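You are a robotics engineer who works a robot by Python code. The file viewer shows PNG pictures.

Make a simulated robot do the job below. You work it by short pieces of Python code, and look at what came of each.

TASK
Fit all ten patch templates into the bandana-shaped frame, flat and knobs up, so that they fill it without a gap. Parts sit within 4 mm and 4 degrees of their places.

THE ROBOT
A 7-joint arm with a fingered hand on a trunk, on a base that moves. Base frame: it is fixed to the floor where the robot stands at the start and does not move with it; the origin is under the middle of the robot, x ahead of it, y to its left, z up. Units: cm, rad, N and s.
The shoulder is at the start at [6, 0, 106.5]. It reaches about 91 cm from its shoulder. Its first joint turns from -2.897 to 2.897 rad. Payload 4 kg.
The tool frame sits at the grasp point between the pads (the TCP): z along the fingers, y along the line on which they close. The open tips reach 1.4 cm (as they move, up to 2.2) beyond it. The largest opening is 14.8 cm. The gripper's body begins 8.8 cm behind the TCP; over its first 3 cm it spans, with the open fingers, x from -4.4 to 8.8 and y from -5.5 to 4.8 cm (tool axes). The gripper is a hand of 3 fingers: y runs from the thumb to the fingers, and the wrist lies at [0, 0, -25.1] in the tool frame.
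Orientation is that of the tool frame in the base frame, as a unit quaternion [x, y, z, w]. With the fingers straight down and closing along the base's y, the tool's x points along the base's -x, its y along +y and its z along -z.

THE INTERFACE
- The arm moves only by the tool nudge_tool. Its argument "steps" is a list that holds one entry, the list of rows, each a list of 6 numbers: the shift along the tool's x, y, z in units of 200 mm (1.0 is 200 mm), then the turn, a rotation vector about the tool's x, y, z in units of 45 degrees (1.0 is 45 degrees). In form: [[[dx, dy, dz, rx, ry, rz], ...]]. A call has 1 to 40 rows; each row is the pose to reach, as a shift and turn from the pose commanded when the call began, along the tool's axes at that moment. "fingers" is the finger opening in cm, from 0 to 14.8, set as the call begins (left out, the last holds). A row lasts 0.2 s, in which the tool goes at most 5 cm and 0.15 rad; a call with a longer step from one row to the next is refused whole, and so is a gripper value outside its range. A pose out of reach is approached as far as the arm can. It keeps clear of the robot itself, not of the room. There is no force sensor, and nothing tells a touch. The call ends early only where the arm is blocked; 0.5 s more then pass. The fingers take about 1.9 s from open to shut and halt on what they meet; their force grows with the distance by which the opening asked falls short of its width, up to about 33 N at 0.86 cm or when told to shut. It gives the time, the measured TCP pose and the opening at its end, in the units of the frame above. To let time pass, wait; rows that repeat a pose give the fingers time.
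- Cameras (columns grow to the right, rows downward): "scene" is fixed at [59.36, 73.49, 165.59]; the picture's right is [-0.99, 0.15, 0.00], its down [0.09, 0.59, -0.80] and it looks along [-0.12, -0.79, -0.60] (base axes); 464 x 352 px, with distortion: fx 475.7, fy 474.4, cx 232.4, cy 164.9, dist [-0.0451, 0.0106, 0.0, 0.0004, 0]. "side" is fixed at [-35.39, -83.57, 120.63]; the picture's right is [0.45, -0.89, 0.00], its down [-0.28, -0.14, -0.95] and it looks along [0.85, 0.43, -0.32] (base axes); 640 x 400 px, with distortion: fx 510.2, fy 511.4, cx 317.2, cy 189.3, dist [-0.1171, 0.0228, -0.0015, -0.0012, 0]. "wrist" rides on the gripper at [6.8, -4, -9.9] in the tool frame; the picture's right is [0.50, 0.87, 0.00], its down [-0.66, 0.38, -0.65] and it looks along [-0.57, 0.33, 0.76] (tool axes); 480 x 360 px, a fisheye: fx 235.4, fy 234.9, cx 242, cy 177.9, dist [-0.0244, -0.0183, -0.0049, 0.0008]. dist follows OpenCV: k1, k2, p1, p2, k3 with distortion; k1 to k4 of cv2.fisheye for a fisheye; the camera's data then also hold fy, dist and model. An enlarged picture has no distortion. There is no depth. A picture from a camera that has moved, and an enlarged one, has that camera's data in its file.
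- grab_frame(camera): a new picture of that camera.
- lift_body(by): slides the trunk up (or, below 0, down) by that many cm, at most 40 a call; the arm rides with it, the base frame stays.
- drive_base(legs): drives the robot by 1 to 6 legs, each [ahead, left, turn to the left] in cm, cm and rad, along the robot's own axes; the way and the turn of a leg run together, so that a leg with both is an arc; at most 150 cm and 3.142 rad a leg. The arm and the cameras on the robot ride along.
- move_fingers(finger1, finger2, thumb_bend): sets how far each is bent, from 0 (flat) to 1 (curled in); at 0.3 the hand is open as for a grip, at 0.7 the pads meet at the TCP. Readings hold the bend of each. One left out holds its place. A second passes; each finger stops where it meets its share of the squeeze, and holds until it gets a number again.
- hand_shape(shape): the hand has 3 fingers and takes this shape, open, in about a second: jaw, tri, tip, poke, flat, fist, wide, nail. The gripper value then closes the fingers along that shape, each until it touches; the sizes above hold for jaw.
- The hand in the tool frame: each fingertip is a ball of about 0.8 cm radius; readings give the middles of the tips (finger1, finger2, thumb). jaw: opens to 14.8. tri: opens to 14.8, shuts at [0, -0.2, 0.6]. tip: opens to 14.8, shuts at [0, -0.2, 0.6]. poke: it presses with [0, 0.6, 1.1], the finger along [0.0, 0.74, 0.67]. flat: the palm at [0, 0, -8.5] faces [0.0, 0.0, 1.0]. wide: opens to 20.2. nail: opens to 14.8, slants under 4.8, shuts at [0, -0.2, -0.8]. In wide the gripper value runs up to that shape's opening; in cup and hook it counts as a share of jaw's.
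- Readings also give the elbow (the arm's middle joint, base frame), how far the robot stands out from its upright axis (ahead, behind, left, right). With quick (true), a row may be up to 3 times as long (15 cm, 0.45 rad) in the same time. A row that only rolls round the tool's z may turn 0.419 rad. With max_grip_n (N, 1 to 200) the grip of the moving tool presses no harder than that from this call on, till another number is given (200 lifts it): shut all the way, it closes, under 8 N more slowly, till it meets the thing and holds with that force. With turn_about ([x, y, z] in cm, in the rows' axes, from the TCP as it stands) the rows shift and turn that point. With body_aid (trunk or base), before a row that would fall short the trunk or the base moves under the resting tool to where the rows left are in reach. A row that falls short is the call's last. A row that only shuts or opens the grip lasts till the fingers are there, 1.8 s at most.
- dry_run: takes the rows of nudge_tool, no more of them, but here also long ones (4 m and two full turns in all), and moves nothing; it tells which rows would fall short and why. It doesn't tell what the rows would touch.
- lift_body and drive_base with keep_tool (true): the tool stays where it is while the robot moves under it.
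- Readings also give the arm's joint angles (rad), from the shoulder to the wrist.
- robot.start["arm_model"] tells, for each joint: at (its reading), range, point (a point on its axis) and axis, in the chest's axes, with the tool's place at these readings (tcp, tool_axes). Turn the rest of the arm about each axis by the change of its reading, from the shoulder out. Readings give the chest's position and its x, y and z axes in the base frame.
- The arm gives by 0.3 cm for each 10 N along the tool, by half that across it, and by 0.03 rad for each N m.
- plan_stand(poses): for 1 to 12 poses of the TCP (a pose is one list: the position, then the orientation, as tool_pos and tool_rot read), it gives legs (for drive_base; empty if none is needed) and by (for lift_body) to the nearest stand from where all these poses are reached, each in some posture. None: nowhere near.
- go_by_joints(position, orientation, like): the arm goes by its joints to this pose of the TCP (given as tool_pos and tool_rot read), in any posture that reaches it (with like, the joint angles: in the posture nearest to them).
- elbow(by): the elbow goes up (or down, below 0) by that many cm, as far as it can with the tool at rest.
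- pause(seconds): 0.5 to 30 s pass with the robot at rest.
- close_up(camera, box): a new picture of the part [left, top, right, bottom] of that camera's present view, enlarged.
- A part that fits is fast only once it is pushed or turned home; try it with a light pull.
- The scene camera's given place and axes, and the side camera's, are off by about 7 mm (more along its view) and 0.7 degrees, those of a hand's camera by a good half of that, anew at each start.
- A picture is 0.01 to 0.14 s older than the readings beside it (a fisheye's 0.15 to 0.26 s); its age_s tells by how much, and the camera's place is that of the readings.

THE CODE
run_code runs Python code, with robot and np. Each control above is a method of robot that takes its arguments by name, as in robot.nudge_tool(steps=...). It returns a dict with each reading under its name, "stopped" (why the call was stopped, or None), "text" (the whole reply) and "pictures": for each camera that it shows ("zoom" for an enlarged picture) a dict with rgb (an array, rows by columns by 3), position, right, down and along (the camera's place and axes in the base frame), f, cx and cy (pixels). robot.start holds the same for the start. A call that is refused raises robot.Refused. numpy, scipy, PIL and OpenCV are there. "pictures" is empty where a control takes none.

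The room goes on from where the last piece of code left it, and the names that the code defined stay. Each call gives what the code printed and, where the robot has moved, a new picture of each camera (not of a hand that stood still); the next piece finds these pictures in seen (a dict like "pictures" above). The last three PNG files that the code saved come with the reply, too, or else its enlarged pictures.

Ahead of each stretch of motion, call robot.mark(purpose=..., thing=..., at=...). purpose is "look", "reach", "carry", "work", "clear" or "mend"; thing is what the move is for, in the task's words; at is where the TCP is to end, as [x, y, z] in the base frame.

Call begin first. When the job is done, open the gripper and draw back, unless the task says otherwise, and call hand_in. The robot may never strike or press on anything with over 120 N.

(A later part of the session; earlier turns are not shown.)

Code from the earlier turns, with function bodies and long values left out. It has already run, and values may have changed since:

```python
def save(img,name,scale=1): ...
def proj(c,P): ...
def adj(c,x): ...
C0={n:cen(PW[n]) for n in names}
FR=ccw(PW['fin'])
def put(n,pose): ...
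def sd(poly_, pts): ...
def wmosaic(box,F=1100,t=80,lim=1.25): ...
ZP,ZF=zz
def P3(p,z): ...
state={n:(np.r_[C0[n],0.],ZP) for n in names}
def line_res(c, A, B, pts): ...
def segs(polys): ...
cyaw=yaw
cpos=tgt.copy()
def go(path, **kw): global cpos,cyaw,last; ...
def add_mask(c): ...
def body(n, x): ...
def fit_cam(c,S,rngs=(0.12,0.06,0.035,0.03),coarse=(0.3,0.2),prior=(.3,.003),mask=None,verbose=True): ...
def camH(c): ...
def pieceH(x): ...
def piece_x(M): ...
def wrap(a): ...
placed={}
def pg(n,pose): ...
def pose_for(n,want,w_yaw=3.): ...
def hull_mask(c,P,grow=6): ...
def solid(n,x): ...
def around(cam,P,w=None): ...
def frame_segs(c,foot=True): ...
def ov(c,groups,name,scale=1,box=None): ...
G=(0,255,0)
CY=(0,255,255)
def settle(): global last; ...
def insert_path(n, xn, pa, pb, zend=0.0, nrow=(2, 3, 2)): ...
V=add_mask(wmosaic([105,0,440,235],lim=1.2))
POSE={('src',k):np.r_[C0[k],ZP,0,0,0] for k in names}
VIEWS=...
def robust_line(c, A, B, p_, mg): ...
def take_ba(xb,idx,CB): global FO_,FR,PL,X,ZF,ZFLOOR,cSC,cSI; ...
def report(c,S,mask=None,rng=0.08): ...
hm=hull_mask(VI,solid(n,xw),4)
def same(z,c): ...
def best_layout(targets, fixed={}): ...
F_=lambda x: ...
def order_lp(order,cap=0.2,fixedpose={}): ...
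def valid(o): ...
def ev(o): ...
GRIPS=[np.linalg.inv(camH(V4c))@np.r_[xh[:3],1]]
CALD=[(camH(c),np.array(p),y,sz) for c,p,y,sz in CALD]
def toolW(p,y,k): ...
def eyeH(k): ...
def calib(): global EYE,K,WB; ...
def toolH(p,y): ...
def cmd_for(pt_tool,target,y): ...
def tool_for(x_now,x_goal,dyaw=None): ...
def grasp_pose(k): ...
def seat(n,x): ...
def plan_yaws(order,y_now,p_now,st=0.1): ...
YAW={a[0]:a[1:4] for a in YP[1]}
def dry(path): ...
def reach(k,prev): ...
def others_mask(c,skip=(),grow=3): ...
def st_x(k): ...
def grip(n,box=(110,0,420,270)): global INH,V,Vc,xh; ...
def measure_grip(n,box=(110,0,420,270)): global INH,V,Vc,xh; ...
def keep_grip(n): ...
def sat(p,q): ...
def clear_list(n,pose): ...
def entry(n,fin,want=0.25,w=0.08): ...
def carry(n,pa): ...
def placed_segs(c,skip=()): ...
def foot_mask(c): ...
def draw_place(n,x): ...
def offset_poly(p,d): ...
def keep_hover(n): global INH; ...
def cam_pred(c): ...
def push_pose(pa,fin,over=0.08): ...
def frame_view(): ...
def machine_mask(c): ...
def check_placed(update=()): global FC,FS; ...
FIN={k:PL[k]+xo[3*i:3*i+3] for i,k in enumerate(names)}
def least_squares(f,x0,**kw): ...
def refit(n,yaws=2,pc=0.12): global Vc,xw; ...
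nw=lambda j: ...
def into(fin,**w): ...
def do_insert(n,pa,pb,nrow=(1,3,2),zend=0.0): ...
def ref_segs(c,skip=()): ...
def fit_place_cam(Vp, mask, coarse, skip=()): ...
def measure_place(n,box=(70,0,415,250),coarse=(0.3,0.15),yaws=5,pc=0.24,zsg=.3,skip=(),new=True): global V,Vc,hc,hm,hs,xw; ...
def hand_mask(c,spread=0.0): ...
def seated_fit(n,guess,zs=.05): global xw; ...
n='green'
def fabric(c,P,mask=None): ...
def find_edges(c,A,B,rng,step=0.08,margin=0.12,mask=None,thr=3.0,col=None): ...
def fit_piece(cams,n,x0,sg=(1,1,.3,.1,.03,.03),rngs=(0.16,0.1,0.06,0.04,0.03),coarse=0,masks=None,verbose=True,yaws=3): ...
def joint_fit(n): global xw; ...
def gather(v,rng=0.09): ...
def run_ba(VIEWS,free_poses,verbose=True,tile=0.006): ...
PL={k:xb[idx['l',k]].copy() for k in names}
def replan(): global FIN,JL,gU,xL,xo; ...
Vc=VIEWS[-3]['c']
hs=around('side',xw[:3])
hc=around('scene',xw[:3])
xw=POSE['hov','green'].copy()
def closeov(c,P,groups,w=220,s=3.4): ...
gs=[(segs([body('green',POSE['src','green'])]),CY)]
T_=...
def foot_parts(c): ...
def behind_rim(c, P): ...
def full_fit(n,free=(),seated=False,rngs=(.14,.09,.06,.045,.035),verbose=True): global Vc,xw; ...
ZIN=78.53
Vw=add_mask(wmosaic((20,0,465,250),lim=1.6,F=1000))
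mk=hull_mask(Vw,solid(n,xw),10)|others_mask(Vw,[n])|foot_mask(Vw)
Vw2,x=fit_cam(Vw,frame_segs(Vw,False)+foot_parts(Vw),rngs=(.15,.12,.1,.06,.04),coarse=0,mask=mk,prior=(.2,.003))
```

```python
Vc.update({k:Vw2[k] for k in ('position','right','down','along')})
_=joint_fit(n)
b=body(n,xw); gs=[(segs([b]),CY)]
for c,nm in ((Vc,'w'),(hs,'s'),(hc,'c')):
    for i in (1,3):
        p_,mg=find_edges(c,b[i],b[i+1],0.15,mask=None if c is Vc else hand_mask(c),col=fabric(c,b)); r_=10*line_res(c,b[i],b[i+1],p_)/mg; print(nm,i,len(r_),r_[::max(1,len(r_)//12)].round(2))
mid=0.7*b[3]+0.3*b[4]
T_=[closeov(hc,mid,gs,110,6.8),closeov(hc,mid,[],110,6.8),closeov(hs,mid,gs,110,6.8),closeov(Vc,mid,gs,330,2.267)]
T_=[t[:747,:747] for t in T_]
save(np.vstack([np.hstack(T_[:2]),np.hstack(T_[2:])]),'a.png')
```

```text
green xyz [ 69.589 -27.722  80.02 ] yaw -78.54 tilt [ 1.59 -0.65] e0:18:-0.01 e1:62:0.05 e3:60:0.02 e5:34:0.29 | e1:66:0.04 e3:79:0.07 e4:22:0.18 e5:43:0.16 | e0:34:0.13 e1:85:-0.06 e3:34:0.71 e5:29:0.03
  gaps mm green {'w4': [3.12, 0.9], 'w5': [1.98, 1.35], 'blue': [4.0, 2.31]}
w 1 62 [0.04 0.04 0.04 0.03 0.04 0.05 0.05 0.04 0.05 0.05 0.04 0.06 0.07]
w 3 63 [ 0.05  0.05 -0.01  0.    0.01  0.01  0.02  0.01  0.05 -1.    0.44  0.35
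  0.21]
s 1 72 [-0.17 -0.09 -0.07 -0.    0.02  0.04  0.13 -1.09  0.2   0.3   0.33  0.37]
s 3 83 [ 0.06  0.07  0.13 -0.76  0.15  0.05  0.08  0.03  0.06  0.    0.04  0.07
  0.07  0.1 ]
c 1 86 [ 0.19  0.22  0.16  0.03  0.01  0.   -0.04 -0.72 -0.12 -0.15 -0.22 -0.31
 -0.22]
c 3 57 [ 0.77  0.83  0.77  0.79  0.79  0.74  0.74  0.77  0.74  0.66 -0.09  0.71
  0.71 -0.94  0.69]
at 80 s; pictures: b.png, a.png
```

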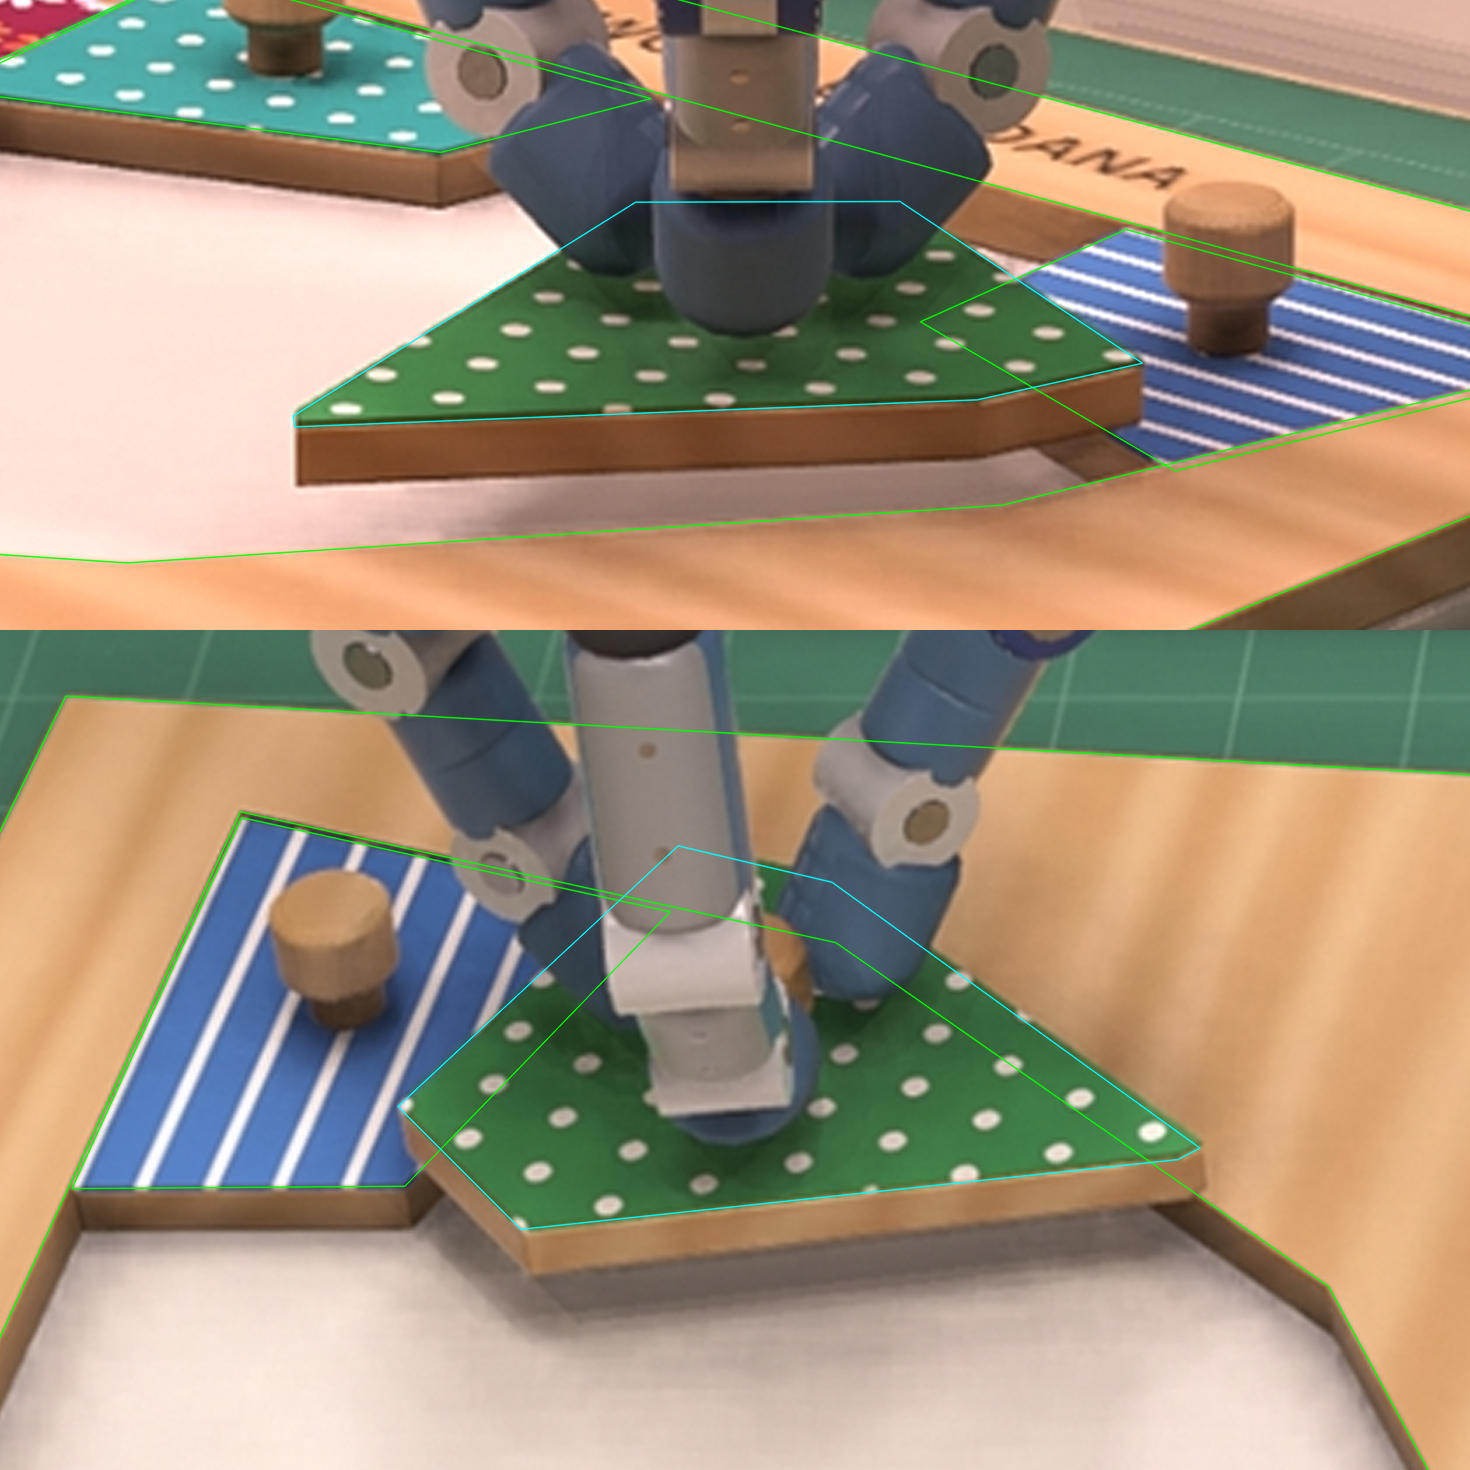

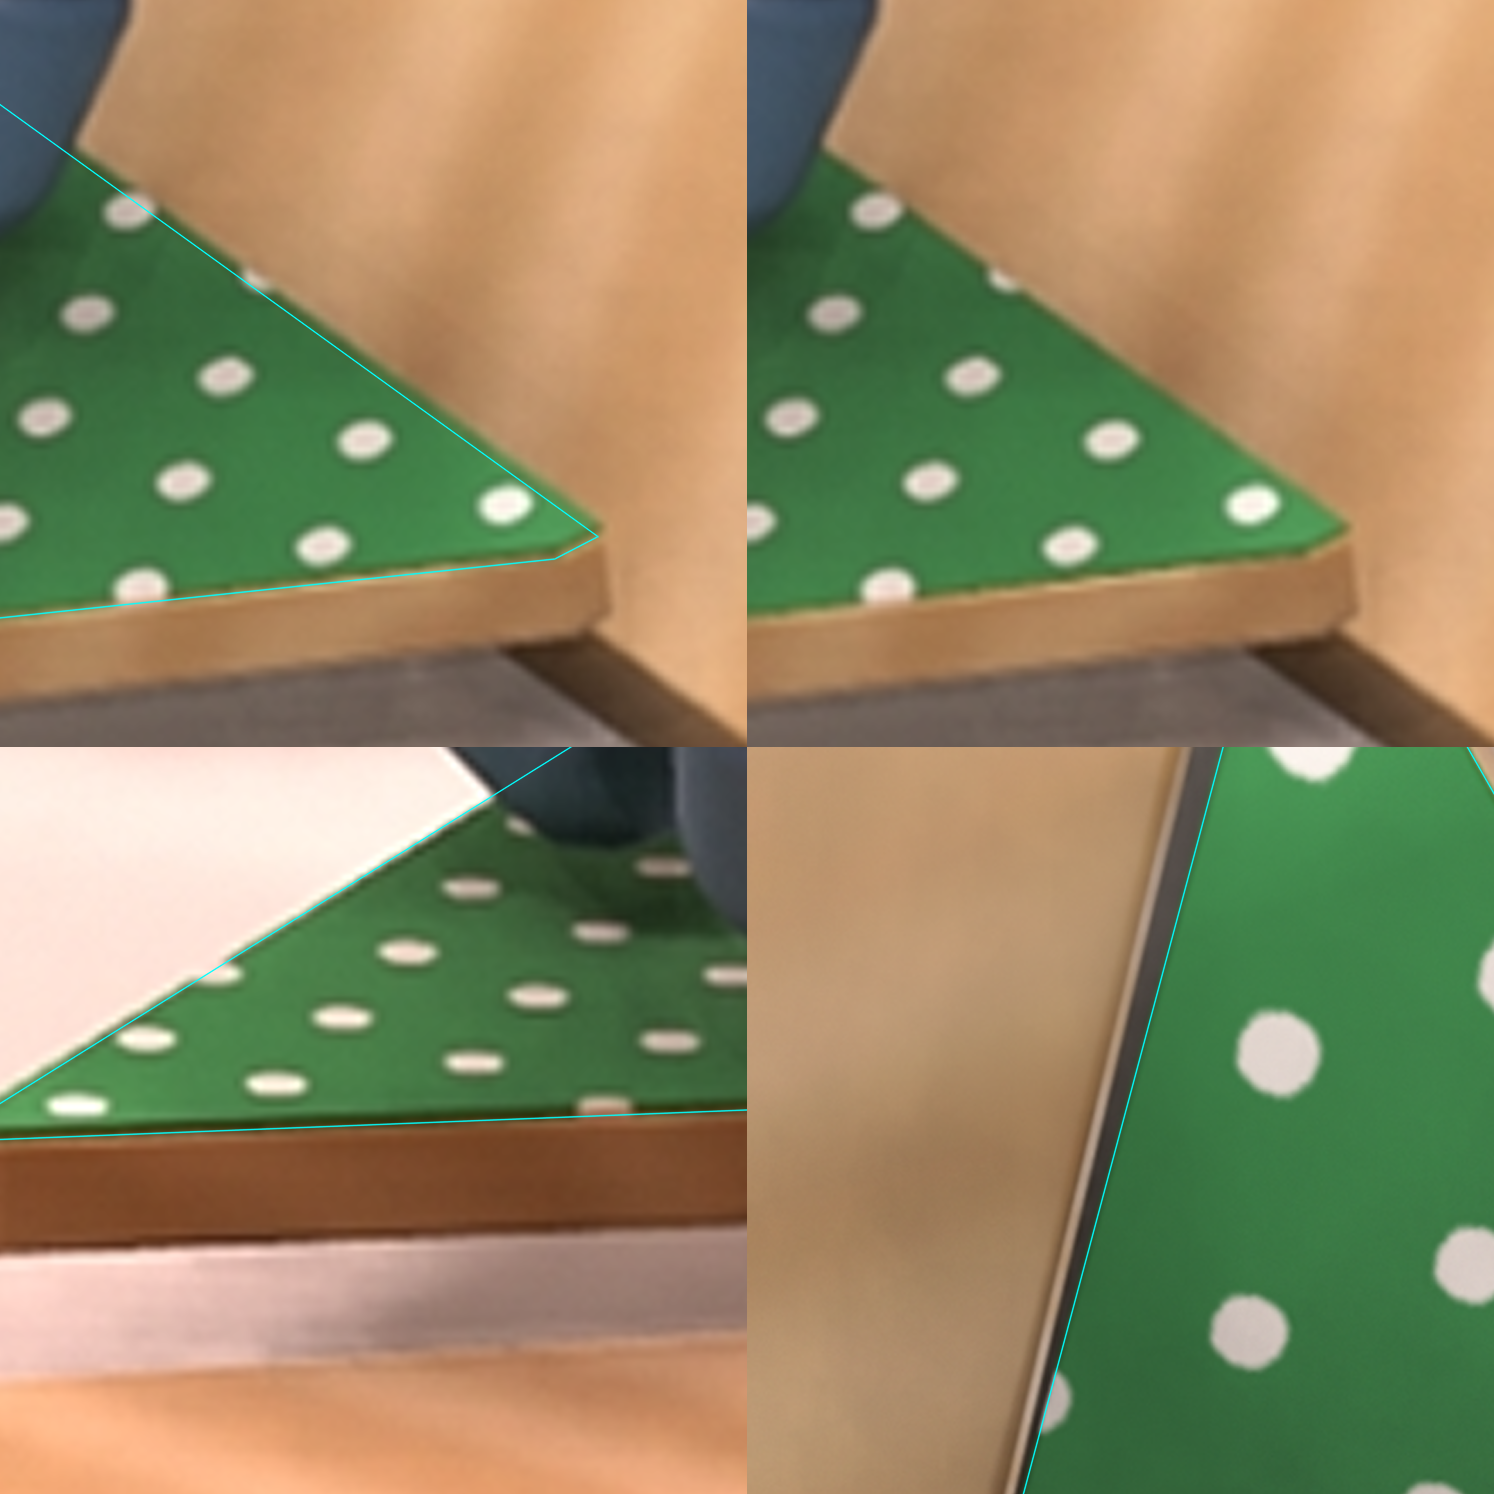

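```python
FAB=0.04
def eAB(c,P,i,fab):
    A,B=P[i],P[(i+1)%len(P)]; t=B-A
    if fab and (c['position'][0]-A[0])*t[1]-(c['position'][1]-A[1])*t[0]>0: return A-[0,0,fab],B-[0,0,fab]
    return A,B
def full_fit(n,free=(),seated=False,rngs=(.14,.09,.06,.045,.035),verbose=True,draw=True):
    global Vc,xw
    cams=[Vc,hs,hc]; held=lambda c,g:hull_mask(c,solid(n,xw),g)
    base=[others_mask(Vc,[n]),hand_mask(hs)|others_mask(hs,[n]),hand_mask(hc)|machine_mask(hc)|others_mask(hc,[n])]
    base[0]=None
    mk_ref=[others_mask(Vc,[n])|held(Vc,2 if seated else 8),base[1]|held(hs,2),base[2]|held(hc,2)]; fm=mk_ref[0]|foot_mask(Vc)
    ks=list(placed); x0=np.r_[np.zeros(6),xw,np.concatenate([placed[k] for k in ks])]
    if seated: x0[8]=ZIN+0.02; x0[10:12]=0
    sg=np.r_[[.15]*3,[.003]*3,.3,.3,.08 if seated else .3,.1,[.005 if seated else .05]*2,np.concatenate([[.1,.1,.02] if k in free else [.02,.02,.004] for k in ks])]
    def bodies(x):
        o={n:body(n,x[6:12])}
        for i,k in enumerate(ks): p=x[12+3*i:15+3*i]; o[k]=P3(put(k,p),ZIN)
        return o
    x=x0.copy(); Bd=bodies(x)
    cols={(ci,k):fabric(c,Bd[k],base[ci] if k==n else mk_ref[ci]) for ci,c in enumerate(cams) for k in Bd}
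    for rng in rngs:
        C=[adj(Vc,x[:6]),hs,hc]; Bd=bodies(x); E=[]
        for A,B in frame_segs(C[0],False)+foot_parts(C[0]):
            p_,mg=find_edges(C[0],A,B,min(rng,.05),step=.12,mask=fm)
            if len(p_)>3: E.append((0,None,(A,B),p_,mg))
        for (ci,k),col in cols.items():
            if col is None: continue
            for i in range(len(Bd[k])):
                if (k,i)==('blue',0): continue
                A,B=eAB(C[ci],Bd[k],i,FAB)
                if (k!=n or seated) and behind_rim(C[ci],np.array([A,B])): continue
                p_,mg=find_edges(C[ci],A,B,rng if k==n or k in free else min(rng,.07),step=.1,mask=base[ci] if k==n else mk_ref[ci],col=col)
                if len(p_)>3: E.append((ci,k,i,p_,mg))
        sc_=max(0.02,rng/4)
        def parts(x):
            C=[adj(Vc,x[:6]),hs,hc]; Bd=bodies(x)
            return [line_res(C[ci],*(i if k is None else eAB(C[ci],Bd[k],i,FAB)),p_)/mg for ci,k,i,p_,mg in E]
        wts=np.concatenate([np.full(len(e[3]),min(1,np.sqrt(12/len(e[3])))) for e in E]); scl=np.concatenate([np.full(len(e[3]),sc_*(1 if e[0]==0 else 1.4)) for e in E])
        for it in range(4):
            r=np.concatenate(parts(x))/scl; J=np.array([(np.concatenate(parts(x+1e-3*sg*e))/scl-r)/1e-3 for e in np.eye(len(x))]).T
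            w=wts/np.sqrt(1+r**2); A_=np.r_[J*w[:,None],np.eye(len(x))*2]; x=x-sg*np.linalg.lstsq(A_,np.r_[r*w,2*(x-x0)/sg],rcond=None)[0]
    R_=parts(x); Vc=adj(Vc,x[:6]); xw=x[6:12].copy()
    print('cam',x[:3].round(3),np.degrees(x[3:6]).round(2),'|',n,xw[:3].round(3),'yaw',np.degrees(xw[3]).round(2),'tilt',np.degrees(xw[4:]).round(2))
    if verbose:
        for ci in range(3):
            print('  ','wsc'[ci],' '.join('%s%s:%d:%.2f'%(k[:3] if k else 'F',i if k else '',len(p_),10*np.median(r_)) for (c_,k,i,p_,mg),r_ in zip(E,R_) if c_==ci and (k==n or abs(np.median(r_))>0.015)))
    for i,k in enumerate(ks):
        p=x[12+3*i:15+3*i]; d=p-placed[k]
        if np.abs(d[:2]).max()>0.02: print('   ',k,'moved mm',(10*d[:2]).round(2),np.degrees(d[2]).round(2))
        placed[k]=p.copy(); state[k]=(placed[k],ZIN)
    pg(n,xw[[0,1,3]])
    if draw: draw_place(n,xw)
ZIN=78.555; TH=0.8
for k in placed: state[k]=(placed[k],ZIN)
Vc=Vw2
full_fit(n,free=['maroon','orange','teal'],draw=False)
for k in placed: pg(k,placed[k])
```

```text
cam [-0.047 -0.045 -0.013] [ 0.05 -0.08  0.06] | green [ 69.569 -27.751  80.045] yaw -78.47 tilt [ 1.35 -0.18]
   w F:45:0.26 gre0:14:-0.01 gre1:50:0.07 gre3:47:0.05 gre5:28:0.03
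   s gre1:53:0.04 gre3:65:0.08 gre4:18:0.06 gre5:34:0.09 mar0:20:-0.16 mar2:15:-0.20 mar3:14:0.28 tea3:55:-0.46 blu2:10:-0.22
   c gre0:27:0.18 gre1:69:0.02 gre3:43:0.13 gre5:24:0.07 blu1:26:-0.20 blu3:15:0.58
    maroon moved mm [-0.27  0.02] 0.11
    orange moved mm [-0.23  0.28] -0.23
    teal moved mm [-0.23  0.35] -0.1
  gaps mm green {'w4': [2.72, 0.59], 'w5': [1.63, 1.04], 'blue': [4.01, 2.44]}
  gaps mm maroon {'teal': [0.52, 0.27], 'w6': [0.69, 0.36], 'w0': [0.26, -0.1], 'orange': [2.29, 1.7]}
  gaps mm orange {'w0': [0.01, 0.09], 'w1': [-0.24, 0.12], 'maroon': [1.7, 2.3]}
  gaps mm teal {'w6': [0.39, 0.38], 'maroon': [0.27, 0.52]}
  gaps mm blue {'w6': [-0.0, -0.06], 'w5': [-0.12, -0.16]}
at 80 s; pictures: none, as the robot has not moved
```

```python
hm=hull_mask(Vc,solid(n,xw),20)|others_mask(Vc,[n])
INH=np.linalg.inv(camH(Vc))@pieceH(xw); CALD.append((camH(Vc),cpos.copy(),cyaw,.05)); calib()
pa=entry(n,FIN[n]); pb=into(FIN[n],w4=0.07,w5=0.07); pg(n,pa); pg(n,pb)
def measure_place(n,box=(50,0,435,250),coarse=(0.3,0.15),yaws=5,pc=0.24,skip=(),new=True,seated=False,free=()):
    global V,Vc,xw,hs,hc,hm
    if new: V=add_mask(wmosaic(box,lim=1.4,F=1050))
    Vp=cam_pred(V); xp=piece_x(camH(Vp)@INH)
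    hm=hull_mask(Vp,solid(n,xp),25)|others_mask(Vp,[n],10)
    Vc,x=fit_place_cam(Vp,hm,coarse,skip)
    xr=piece_x(camH(Vc)@INH); hs=around('side',xr[:3]); hc=around('scene',xr[:3])
    if seated: xw=xr.copy()
    else: xw=fit_piece([Vc,hs,hc],n,xr,sg=(.3,.3,.2,.1,.03,.03),coarse=pc,yaws=yaws,rngs=(.25,.18,.12,.07),masks=[None,hand_mask(hs),hand_mask(hc)|machine_mask(hc)],verbose=False)
    full_fit(n,free=free,seated=seated); print('  slip in grip',(xw-xr)[:3].round(2),np.degrees(wrap(xw[3]-xr[3])).round(2))
def keep_hover(n):
    global INH
    INH=np.linalg.inv(camH(Vc))@pieceH(xw); CALD.append((camH(Vc),cpos.copy(),cyaw,.05)); calib()
def do_insert(n,pa,pb,nrow=(1,3,2),zend=0.0,free=()):
    x0_=xw.copy(); c0_=(cpos.copy(),cyaw,Vc['position'].copy())
    go(insert_path(n,xw,pa,pb,zend,nrow)); settle()
    measure_place(n,coarse=(0.2,0.1),seated=True,free=free,skip=free)
    print('commanded',(cpos-c0_[0]).round(3),'camera moved',(Vc['position']-c0_[2]).round(3),'patch moved',(xw-x0_)[:3].round(3))
do_insert(n,pa,pb,(2,3,2),zend=0.0)
```

```text
calib [ 1.736e-01 -4.557e-01  3.257e-01 -2.000e-04 -1.500e-03 -1.800e-03
 -2.000e-04 -1.050e-02  1.032e-01  1.000e-04 -3.000e-04  5.000e-04
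 -1.800e-03] last res [-0.003 -0.017 -0.037]
entry offset mm [1.7 2. ] turn 0.04 clearance mm 2.5
  gaps mm green {'w4': [2.5, 2.5], 'w5': [2.94, 2.97], 'blue': [2.5, 2.59]}
  gaps mm green {'w4': [-0.7, -0.75], 'w5': [-0.31, -0.29], 'blue': [2.84, 2.89]}
t 81.4 rows 7 pos [69.42, -27.46, 80.03] err [0.01 0.09 0.06] rot err deg [-0.16 -0.04 -0.18] w 1.27 q [0.065, 0.944, -0.119, 1.592, 0.162, 0.613, -0.775] trunk [-56.0, 3.0] 
t 81.9 pos [69.42, -27.47, 80.02] err [0.01 0.08 0.05] w 1.27 [[1.21, 0.54, 0.53], [-1.13, 0.6, 0.6], [0.01, -1.26, 0.48]]
cam corr [ 0.041  0.125 -0.004] [-0.15  0.02 -0.19] n 1028 med mm 0.039 inl 0.96
cam [-0.002 -0.036 -0.034] [ 0.02 -0.05 -0.01] | green [ 69.503 -27.856  78.635] yaw -77.04 tilt [-0.1  -0.31]
   w gre0:15:0.08 gre1:49:0.04 gre5:13:0.03
   s gre1:48:-0.20 gre5:32:0.15 mar0:20:-0.18 mar2:15:-0.15 mar3:15:0.22 ora2:8:-0.20 tea3:51:-0.45
   c gre0:28:-0.04 gre1:70:0.11 gre3:45:0.17 gre5:26:-0.16 tea4:6:-0.35 blu3:12:0.58
  gaps mm green {'w4': [0.18, 0.02], 'w5': [0.63, 0.61], 'blue': [3.25, 3.24]}
  slip in grip [ 0.01 -0.02  0.05] 0.17
commanded [-0.095 -0.194 -1.49 ] camera moved [-0.16  -0.252 -1.492] patch moved [-0.066 -0.105 -1.41 ]
at 82 s; pictures: scene, wrist, side, a.png, b.png
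```

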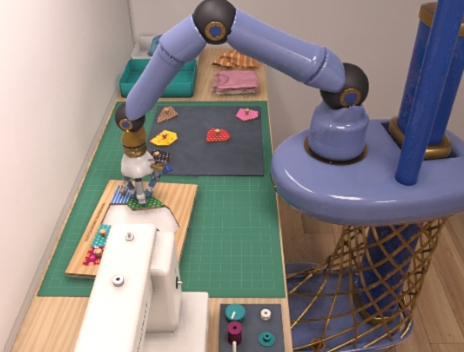

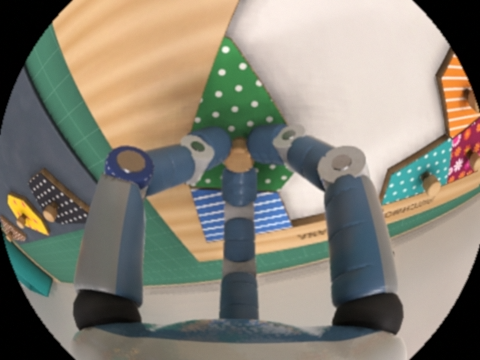

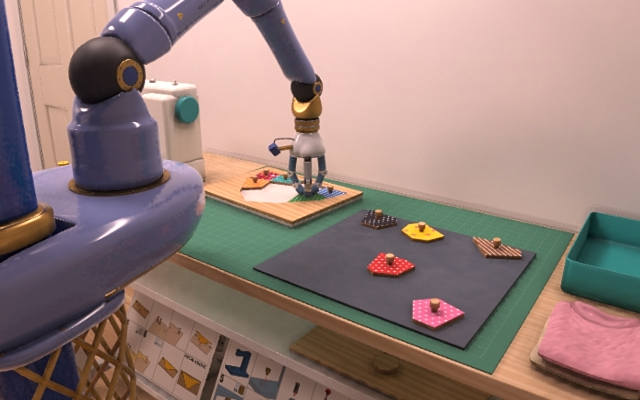

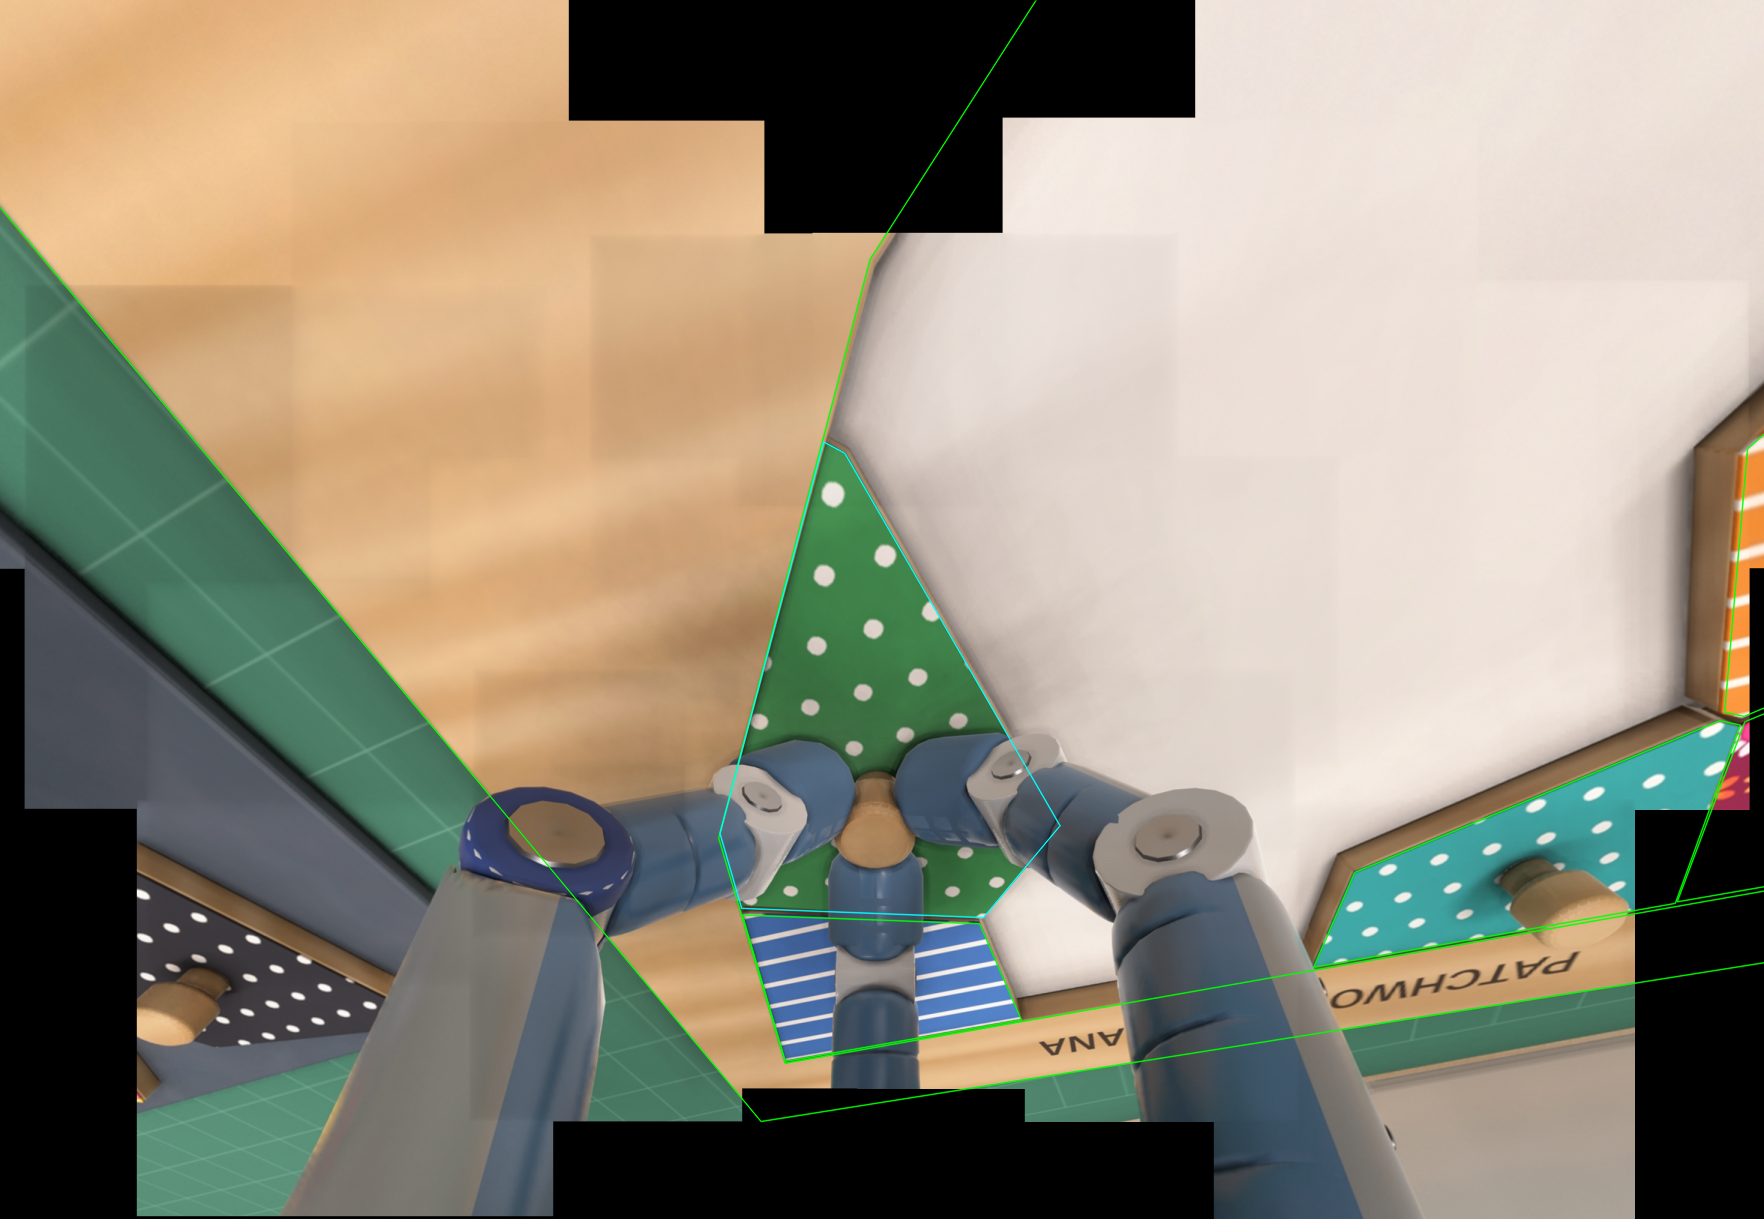

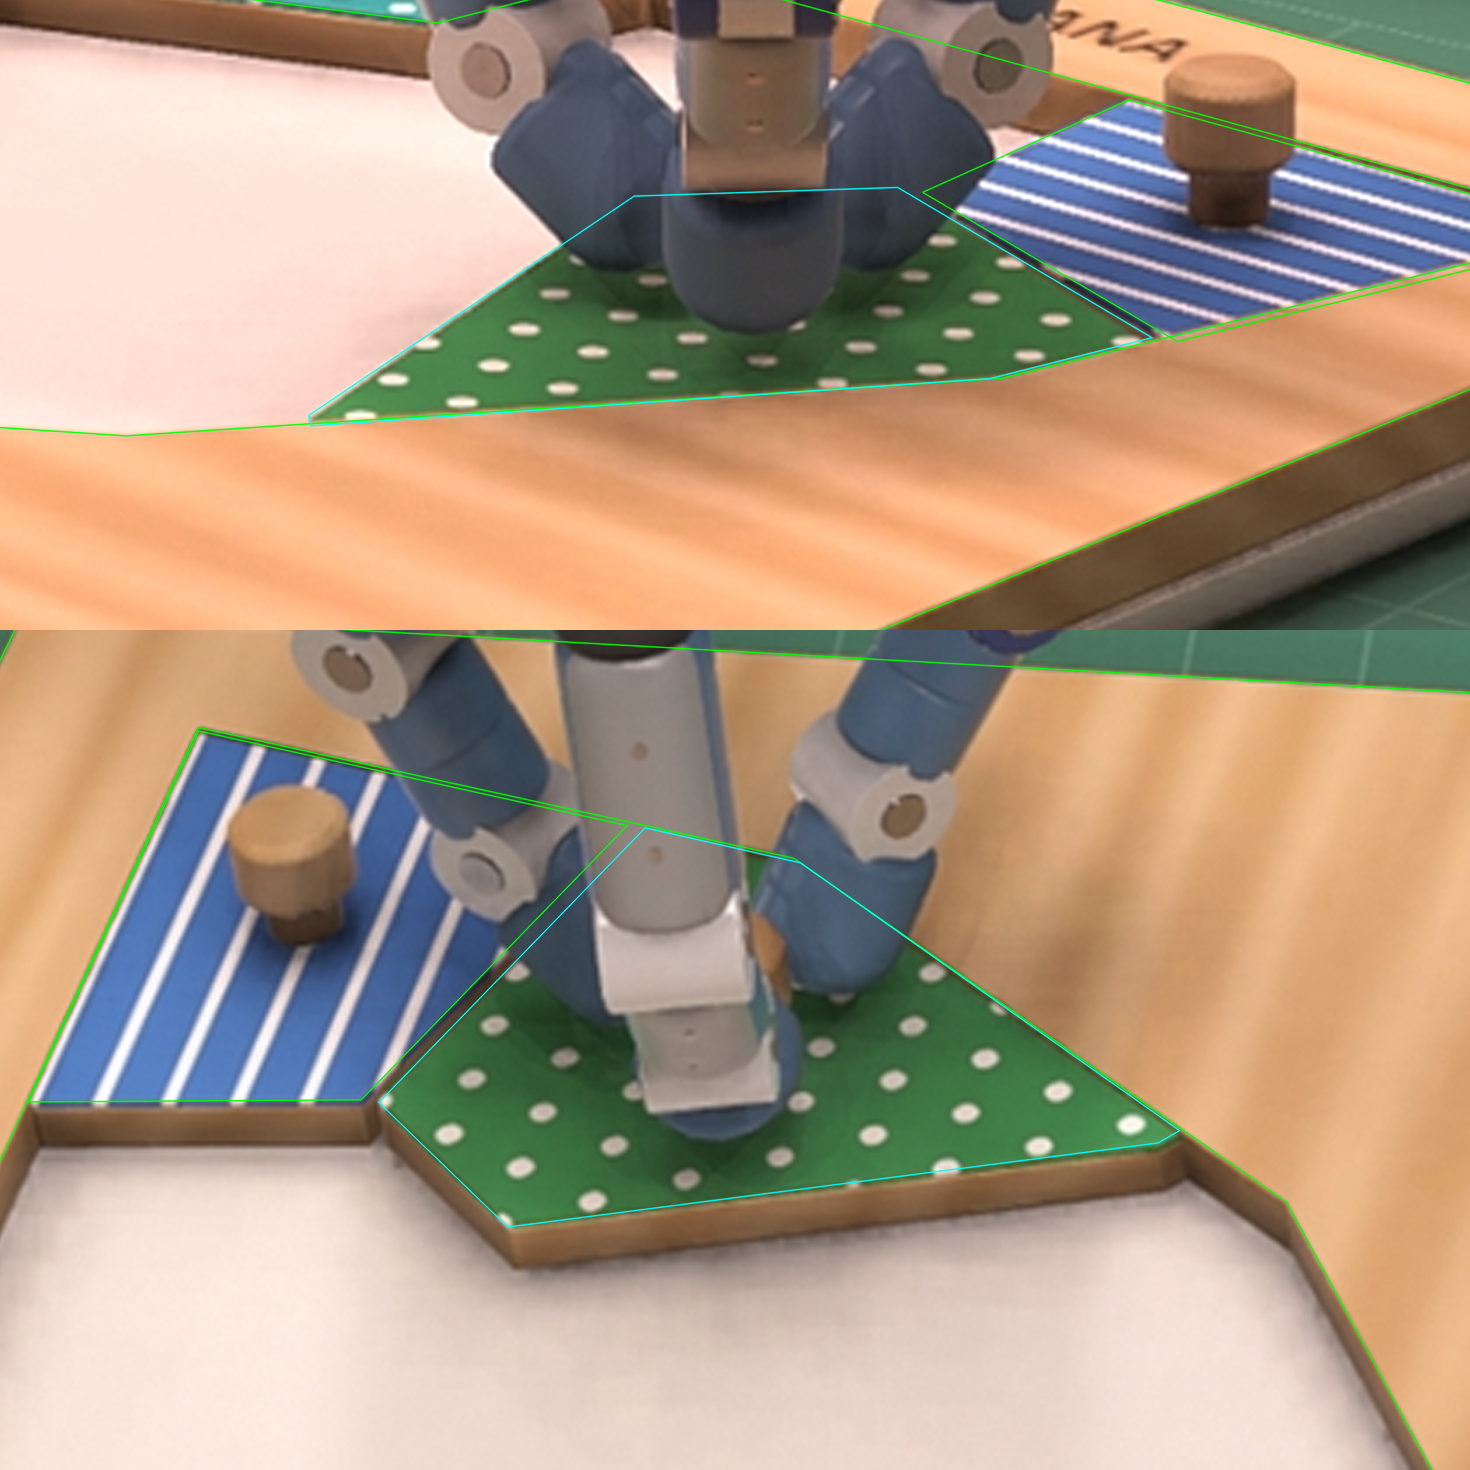

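```python
seat(n,xw)
prev=n; n='red'; print(YAW[n]); r=reach(n,prev); print(r['fingertips'])
save(seen['wrist']['rgb'] if False else robot.grab_frame(camera='wrist')['pictures']['wrist']['rgb'],'c.png',2)
```

```text
(-1.75, 2.54, 0.79)
dry: every row is in reach
t 83.1 rows 1 pos [69.35, -27.53, 80.04] err [-0.06  0.02  0.07] rot err deg [-0.16 -0.04 -0.18] w 3.26 q [0.066, 0.944, -0.119, 1.592, 0.162, 0.614, -0.775] trunk [-56.0, 3.0] 
t 87.0 rows 17 pos [44.86, -57.52, 79.49] err [ 0.01 -0.1  -0.21] rot err deg [-0.15  0.18 -0.12] w 3.19 q [0.808, 0.867, -0.206, 1.822, 0.337, 0.485, -1.065] trunk [-56.0, 3.0] 
[[2.11, 1.22, 0.59], [-2.12, 1.17, 0.62], [-0.03, -2.4, 0.63]]
at 87 s; pictures: scene, wrist, side, c.png
```

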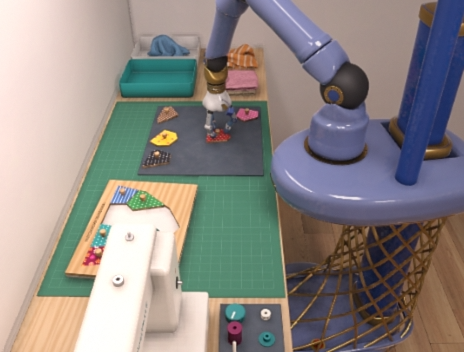

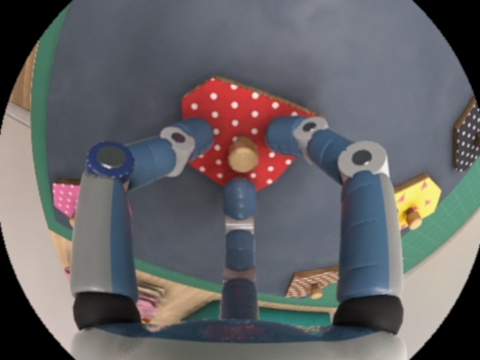

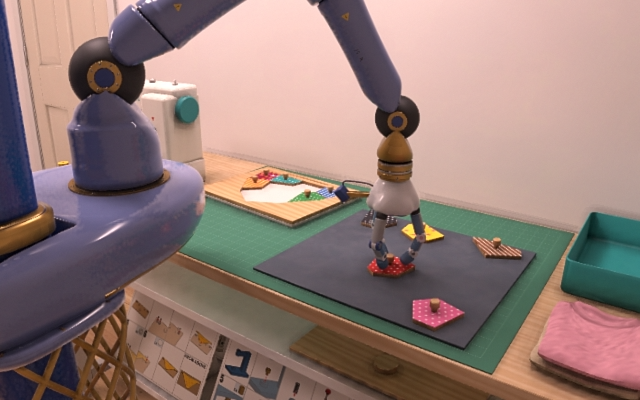

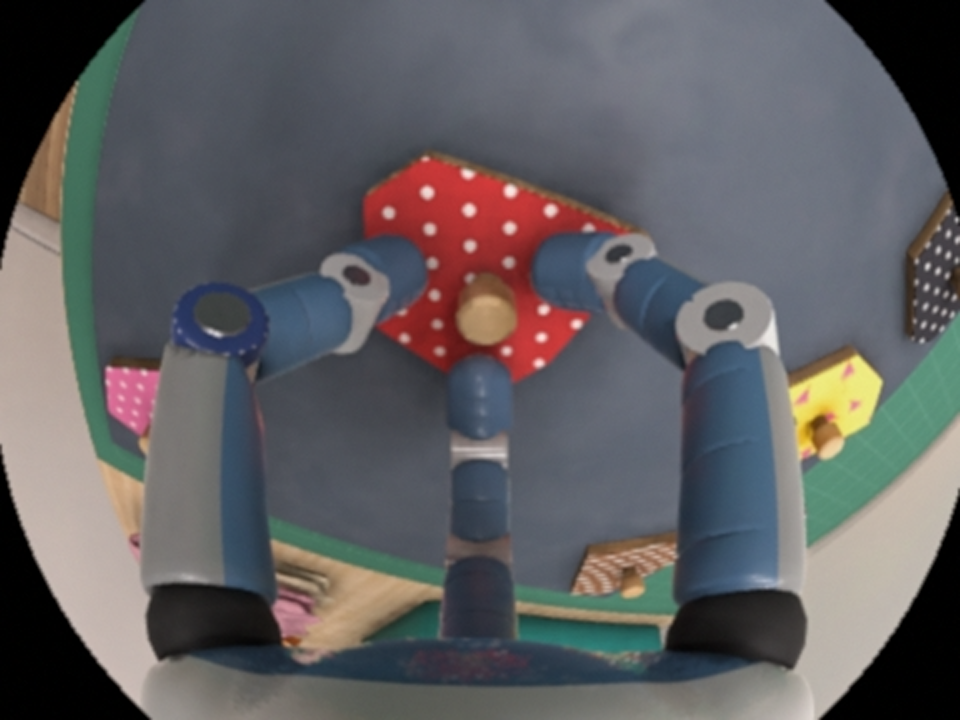

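```python
print(n, cpos, cyaw)
import inspect
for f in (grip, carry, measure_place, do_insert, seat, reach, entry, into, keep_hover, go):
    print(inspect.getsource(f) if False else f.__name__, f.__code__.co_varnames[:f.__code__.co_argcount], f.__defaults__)
grip(n,box=(60,0,420,290))
```

```text
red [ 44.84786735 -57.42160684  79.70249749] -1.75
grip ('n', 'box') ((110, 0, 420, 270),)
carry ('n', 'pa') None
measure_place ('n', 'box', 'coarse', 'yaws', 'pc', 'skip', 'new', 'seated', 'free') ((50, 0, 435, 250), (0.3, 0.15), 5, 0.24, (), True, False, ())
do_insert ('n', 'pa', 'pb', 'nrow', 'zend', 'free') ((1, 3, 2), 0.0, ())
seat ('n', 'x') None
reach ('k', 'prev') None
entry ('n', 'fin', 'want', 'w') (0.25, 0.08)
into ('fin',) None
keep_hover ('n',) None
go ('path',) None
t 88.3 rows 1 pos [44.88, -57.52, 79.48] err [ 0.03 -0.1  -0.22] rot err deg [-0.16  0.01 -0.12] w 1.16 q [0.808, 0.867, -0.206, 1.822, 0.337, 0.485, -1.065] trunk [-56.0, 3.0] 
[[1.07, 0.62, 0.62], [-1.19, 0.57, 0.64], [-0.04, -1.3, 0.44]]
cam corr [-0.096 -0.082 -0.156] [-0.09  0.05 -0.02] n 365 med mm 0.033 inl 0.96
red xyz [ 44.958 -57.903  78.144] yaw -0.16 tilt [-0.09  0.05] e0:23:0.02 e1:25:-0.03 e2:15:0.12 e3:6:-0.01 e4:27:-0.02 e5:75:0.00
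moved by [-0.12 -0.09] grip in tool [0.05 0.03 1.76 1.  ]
at 88 s; pictures: scene, wrist, side, a.png
```

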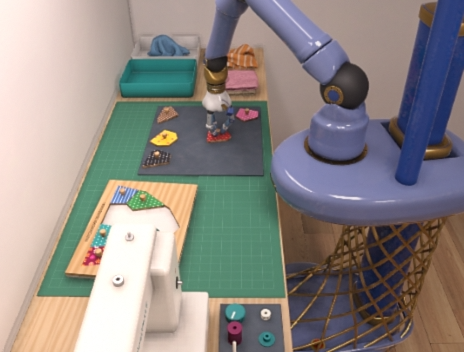

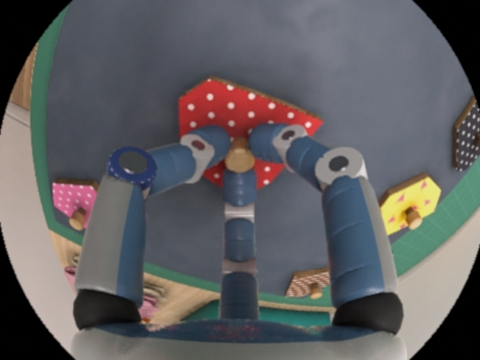

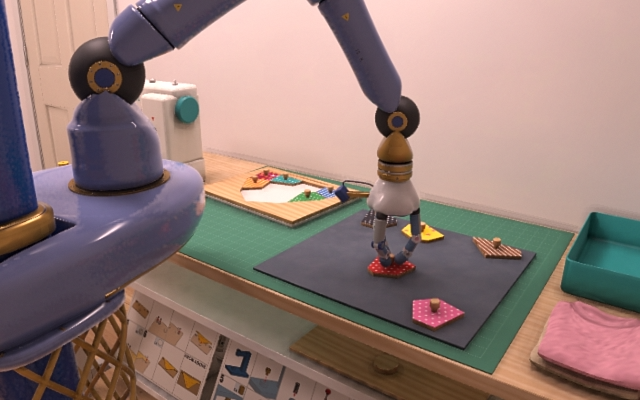

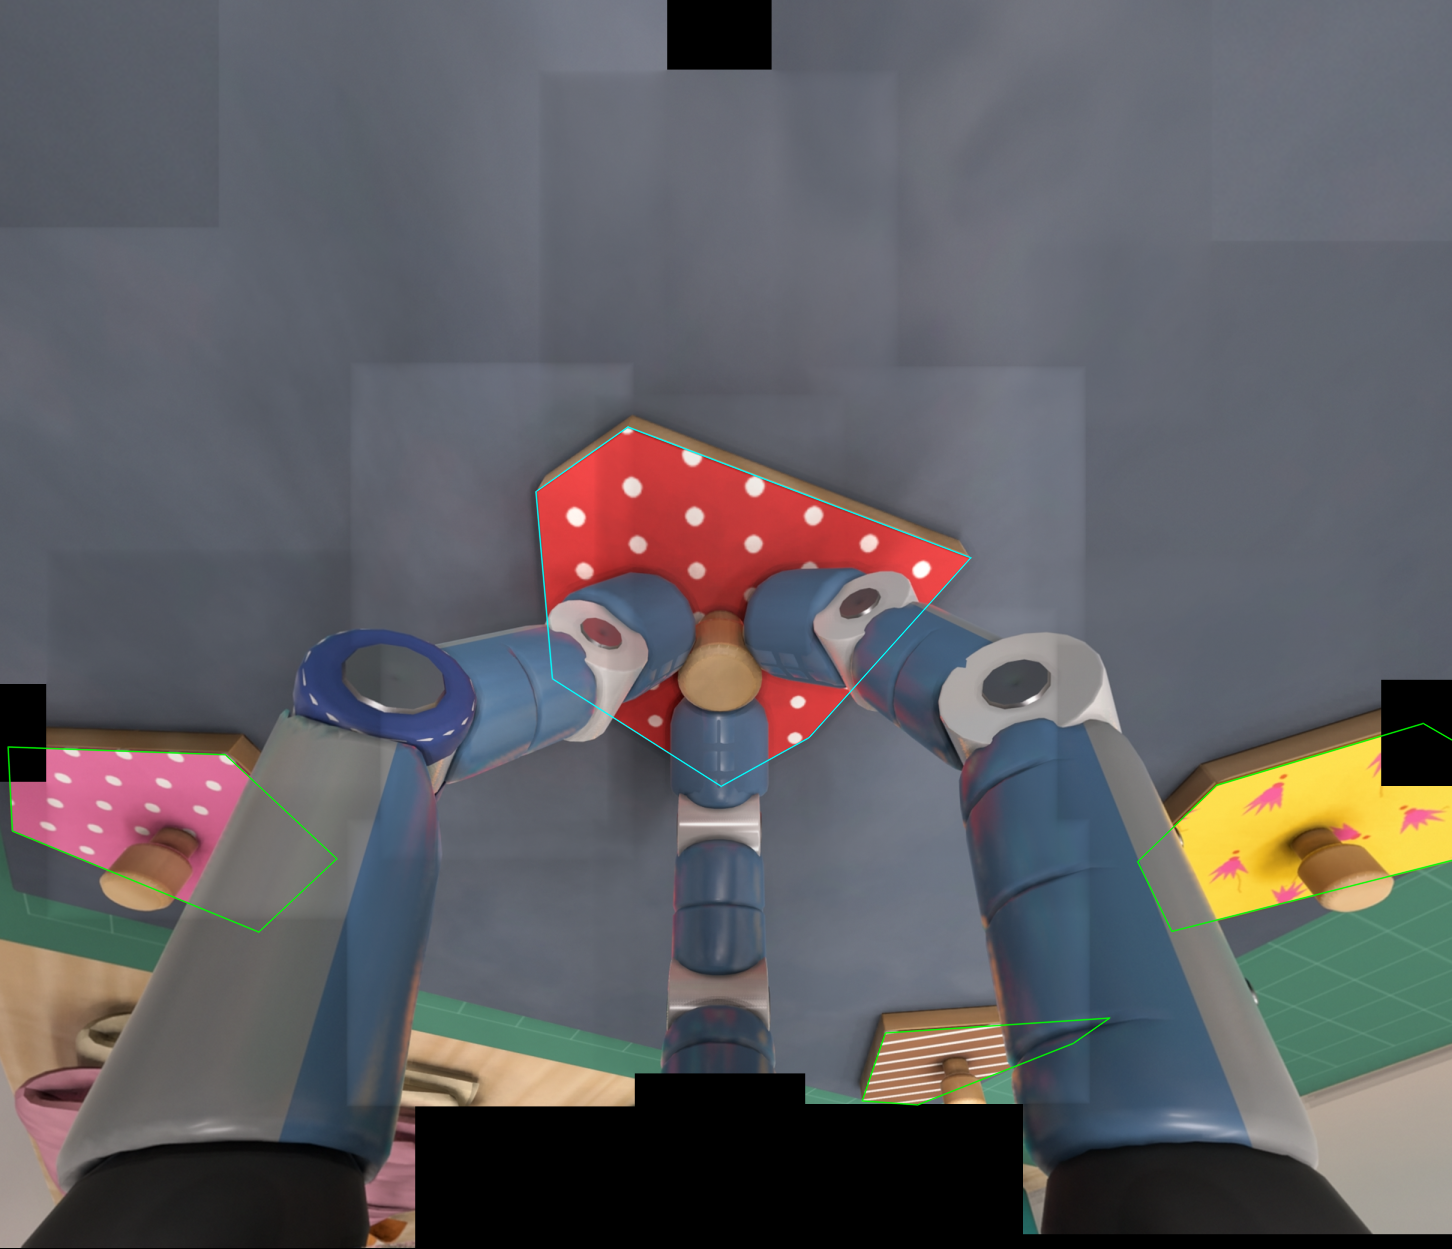

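```python
GRIPS.append(INH[:,3].copy())
pa=entry(n,FIN[n]); print(pa, FIN[n], PL[n]); carry(n,pa)
measure_place(n)
```

```text
entry offset mm [-0.1 -3.6] turn 0.22 clearance mm 2.5
[ 67.25238807 -13.95172831  -3.74193103] [ 67.25898138 -13.59020369  -3.74582462] [ 67.32900104 -13.65236146  -3.74582462]
clearance (np.float64(3.0), 'orange')
dry: every row is in reach
t 94.5 rows 29 pos [67.15, -13.42, 81.44] err [ 0.15  0.04 -0.05] rot err deg [-0.04  0.11 -0.47] w 1.15 q [0.077, 0.883, 0.284, 1.709, -0.391, 0.607, -1.925] trunk [-56.0, 3.0] 
t 95.0 pos [67.14, -13.43, 81.46] err [ 0.14  0.03 -0.03] w 1.15 [[1.07, 0.62, 0.62], [-1.21, 0.71, 0.63], [-0.04, -1.3, 0.44]]
cam corr [0.034 0.123 0.039] [-0.19  0.16 -0.29] n 1455 med mm 0.06 inl 0.87
cam [ 0.001 -0.019 -0.009] [ 0.05 -0.   -0.02] | red [ 67.178 -13.912  80.162] yaw 146.37 tilt [-0.31 -0.42]
   w red0:18:-0.03 red1:20:0.02 red2:14:0.05 red3:5:0.05 red4:22:0.08 red5:28:0.01 mar2:13:-0.21 tea4:29:-0.21 gre1:41:-0.19
   s red0:16:0.06 red1:24:0.03 red2:4:-0.21 red3:17:-0.13 red4:34:0.04 red5:48:0.07 mar0:20:-0.19 mar1:5:-0.15 tea3:55:-0.37 tea4:24:-0.37
   c red4:7:0.02 red5:29:0.09
    orange moved mm [-0.09 -0.27] 0.02
    green moved mm [-0.05 -0.26] 0.03
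  gaps mm red {'orange': [2.51, 3.11], 'w1': [2.22, 2.67], 'w2': [1.49, 2.42]}
  slip in grip [ 0.04 -0.01  0.12] 1.03
at 95 s; pictures: scene, wrist, side, a.png, b.png
```

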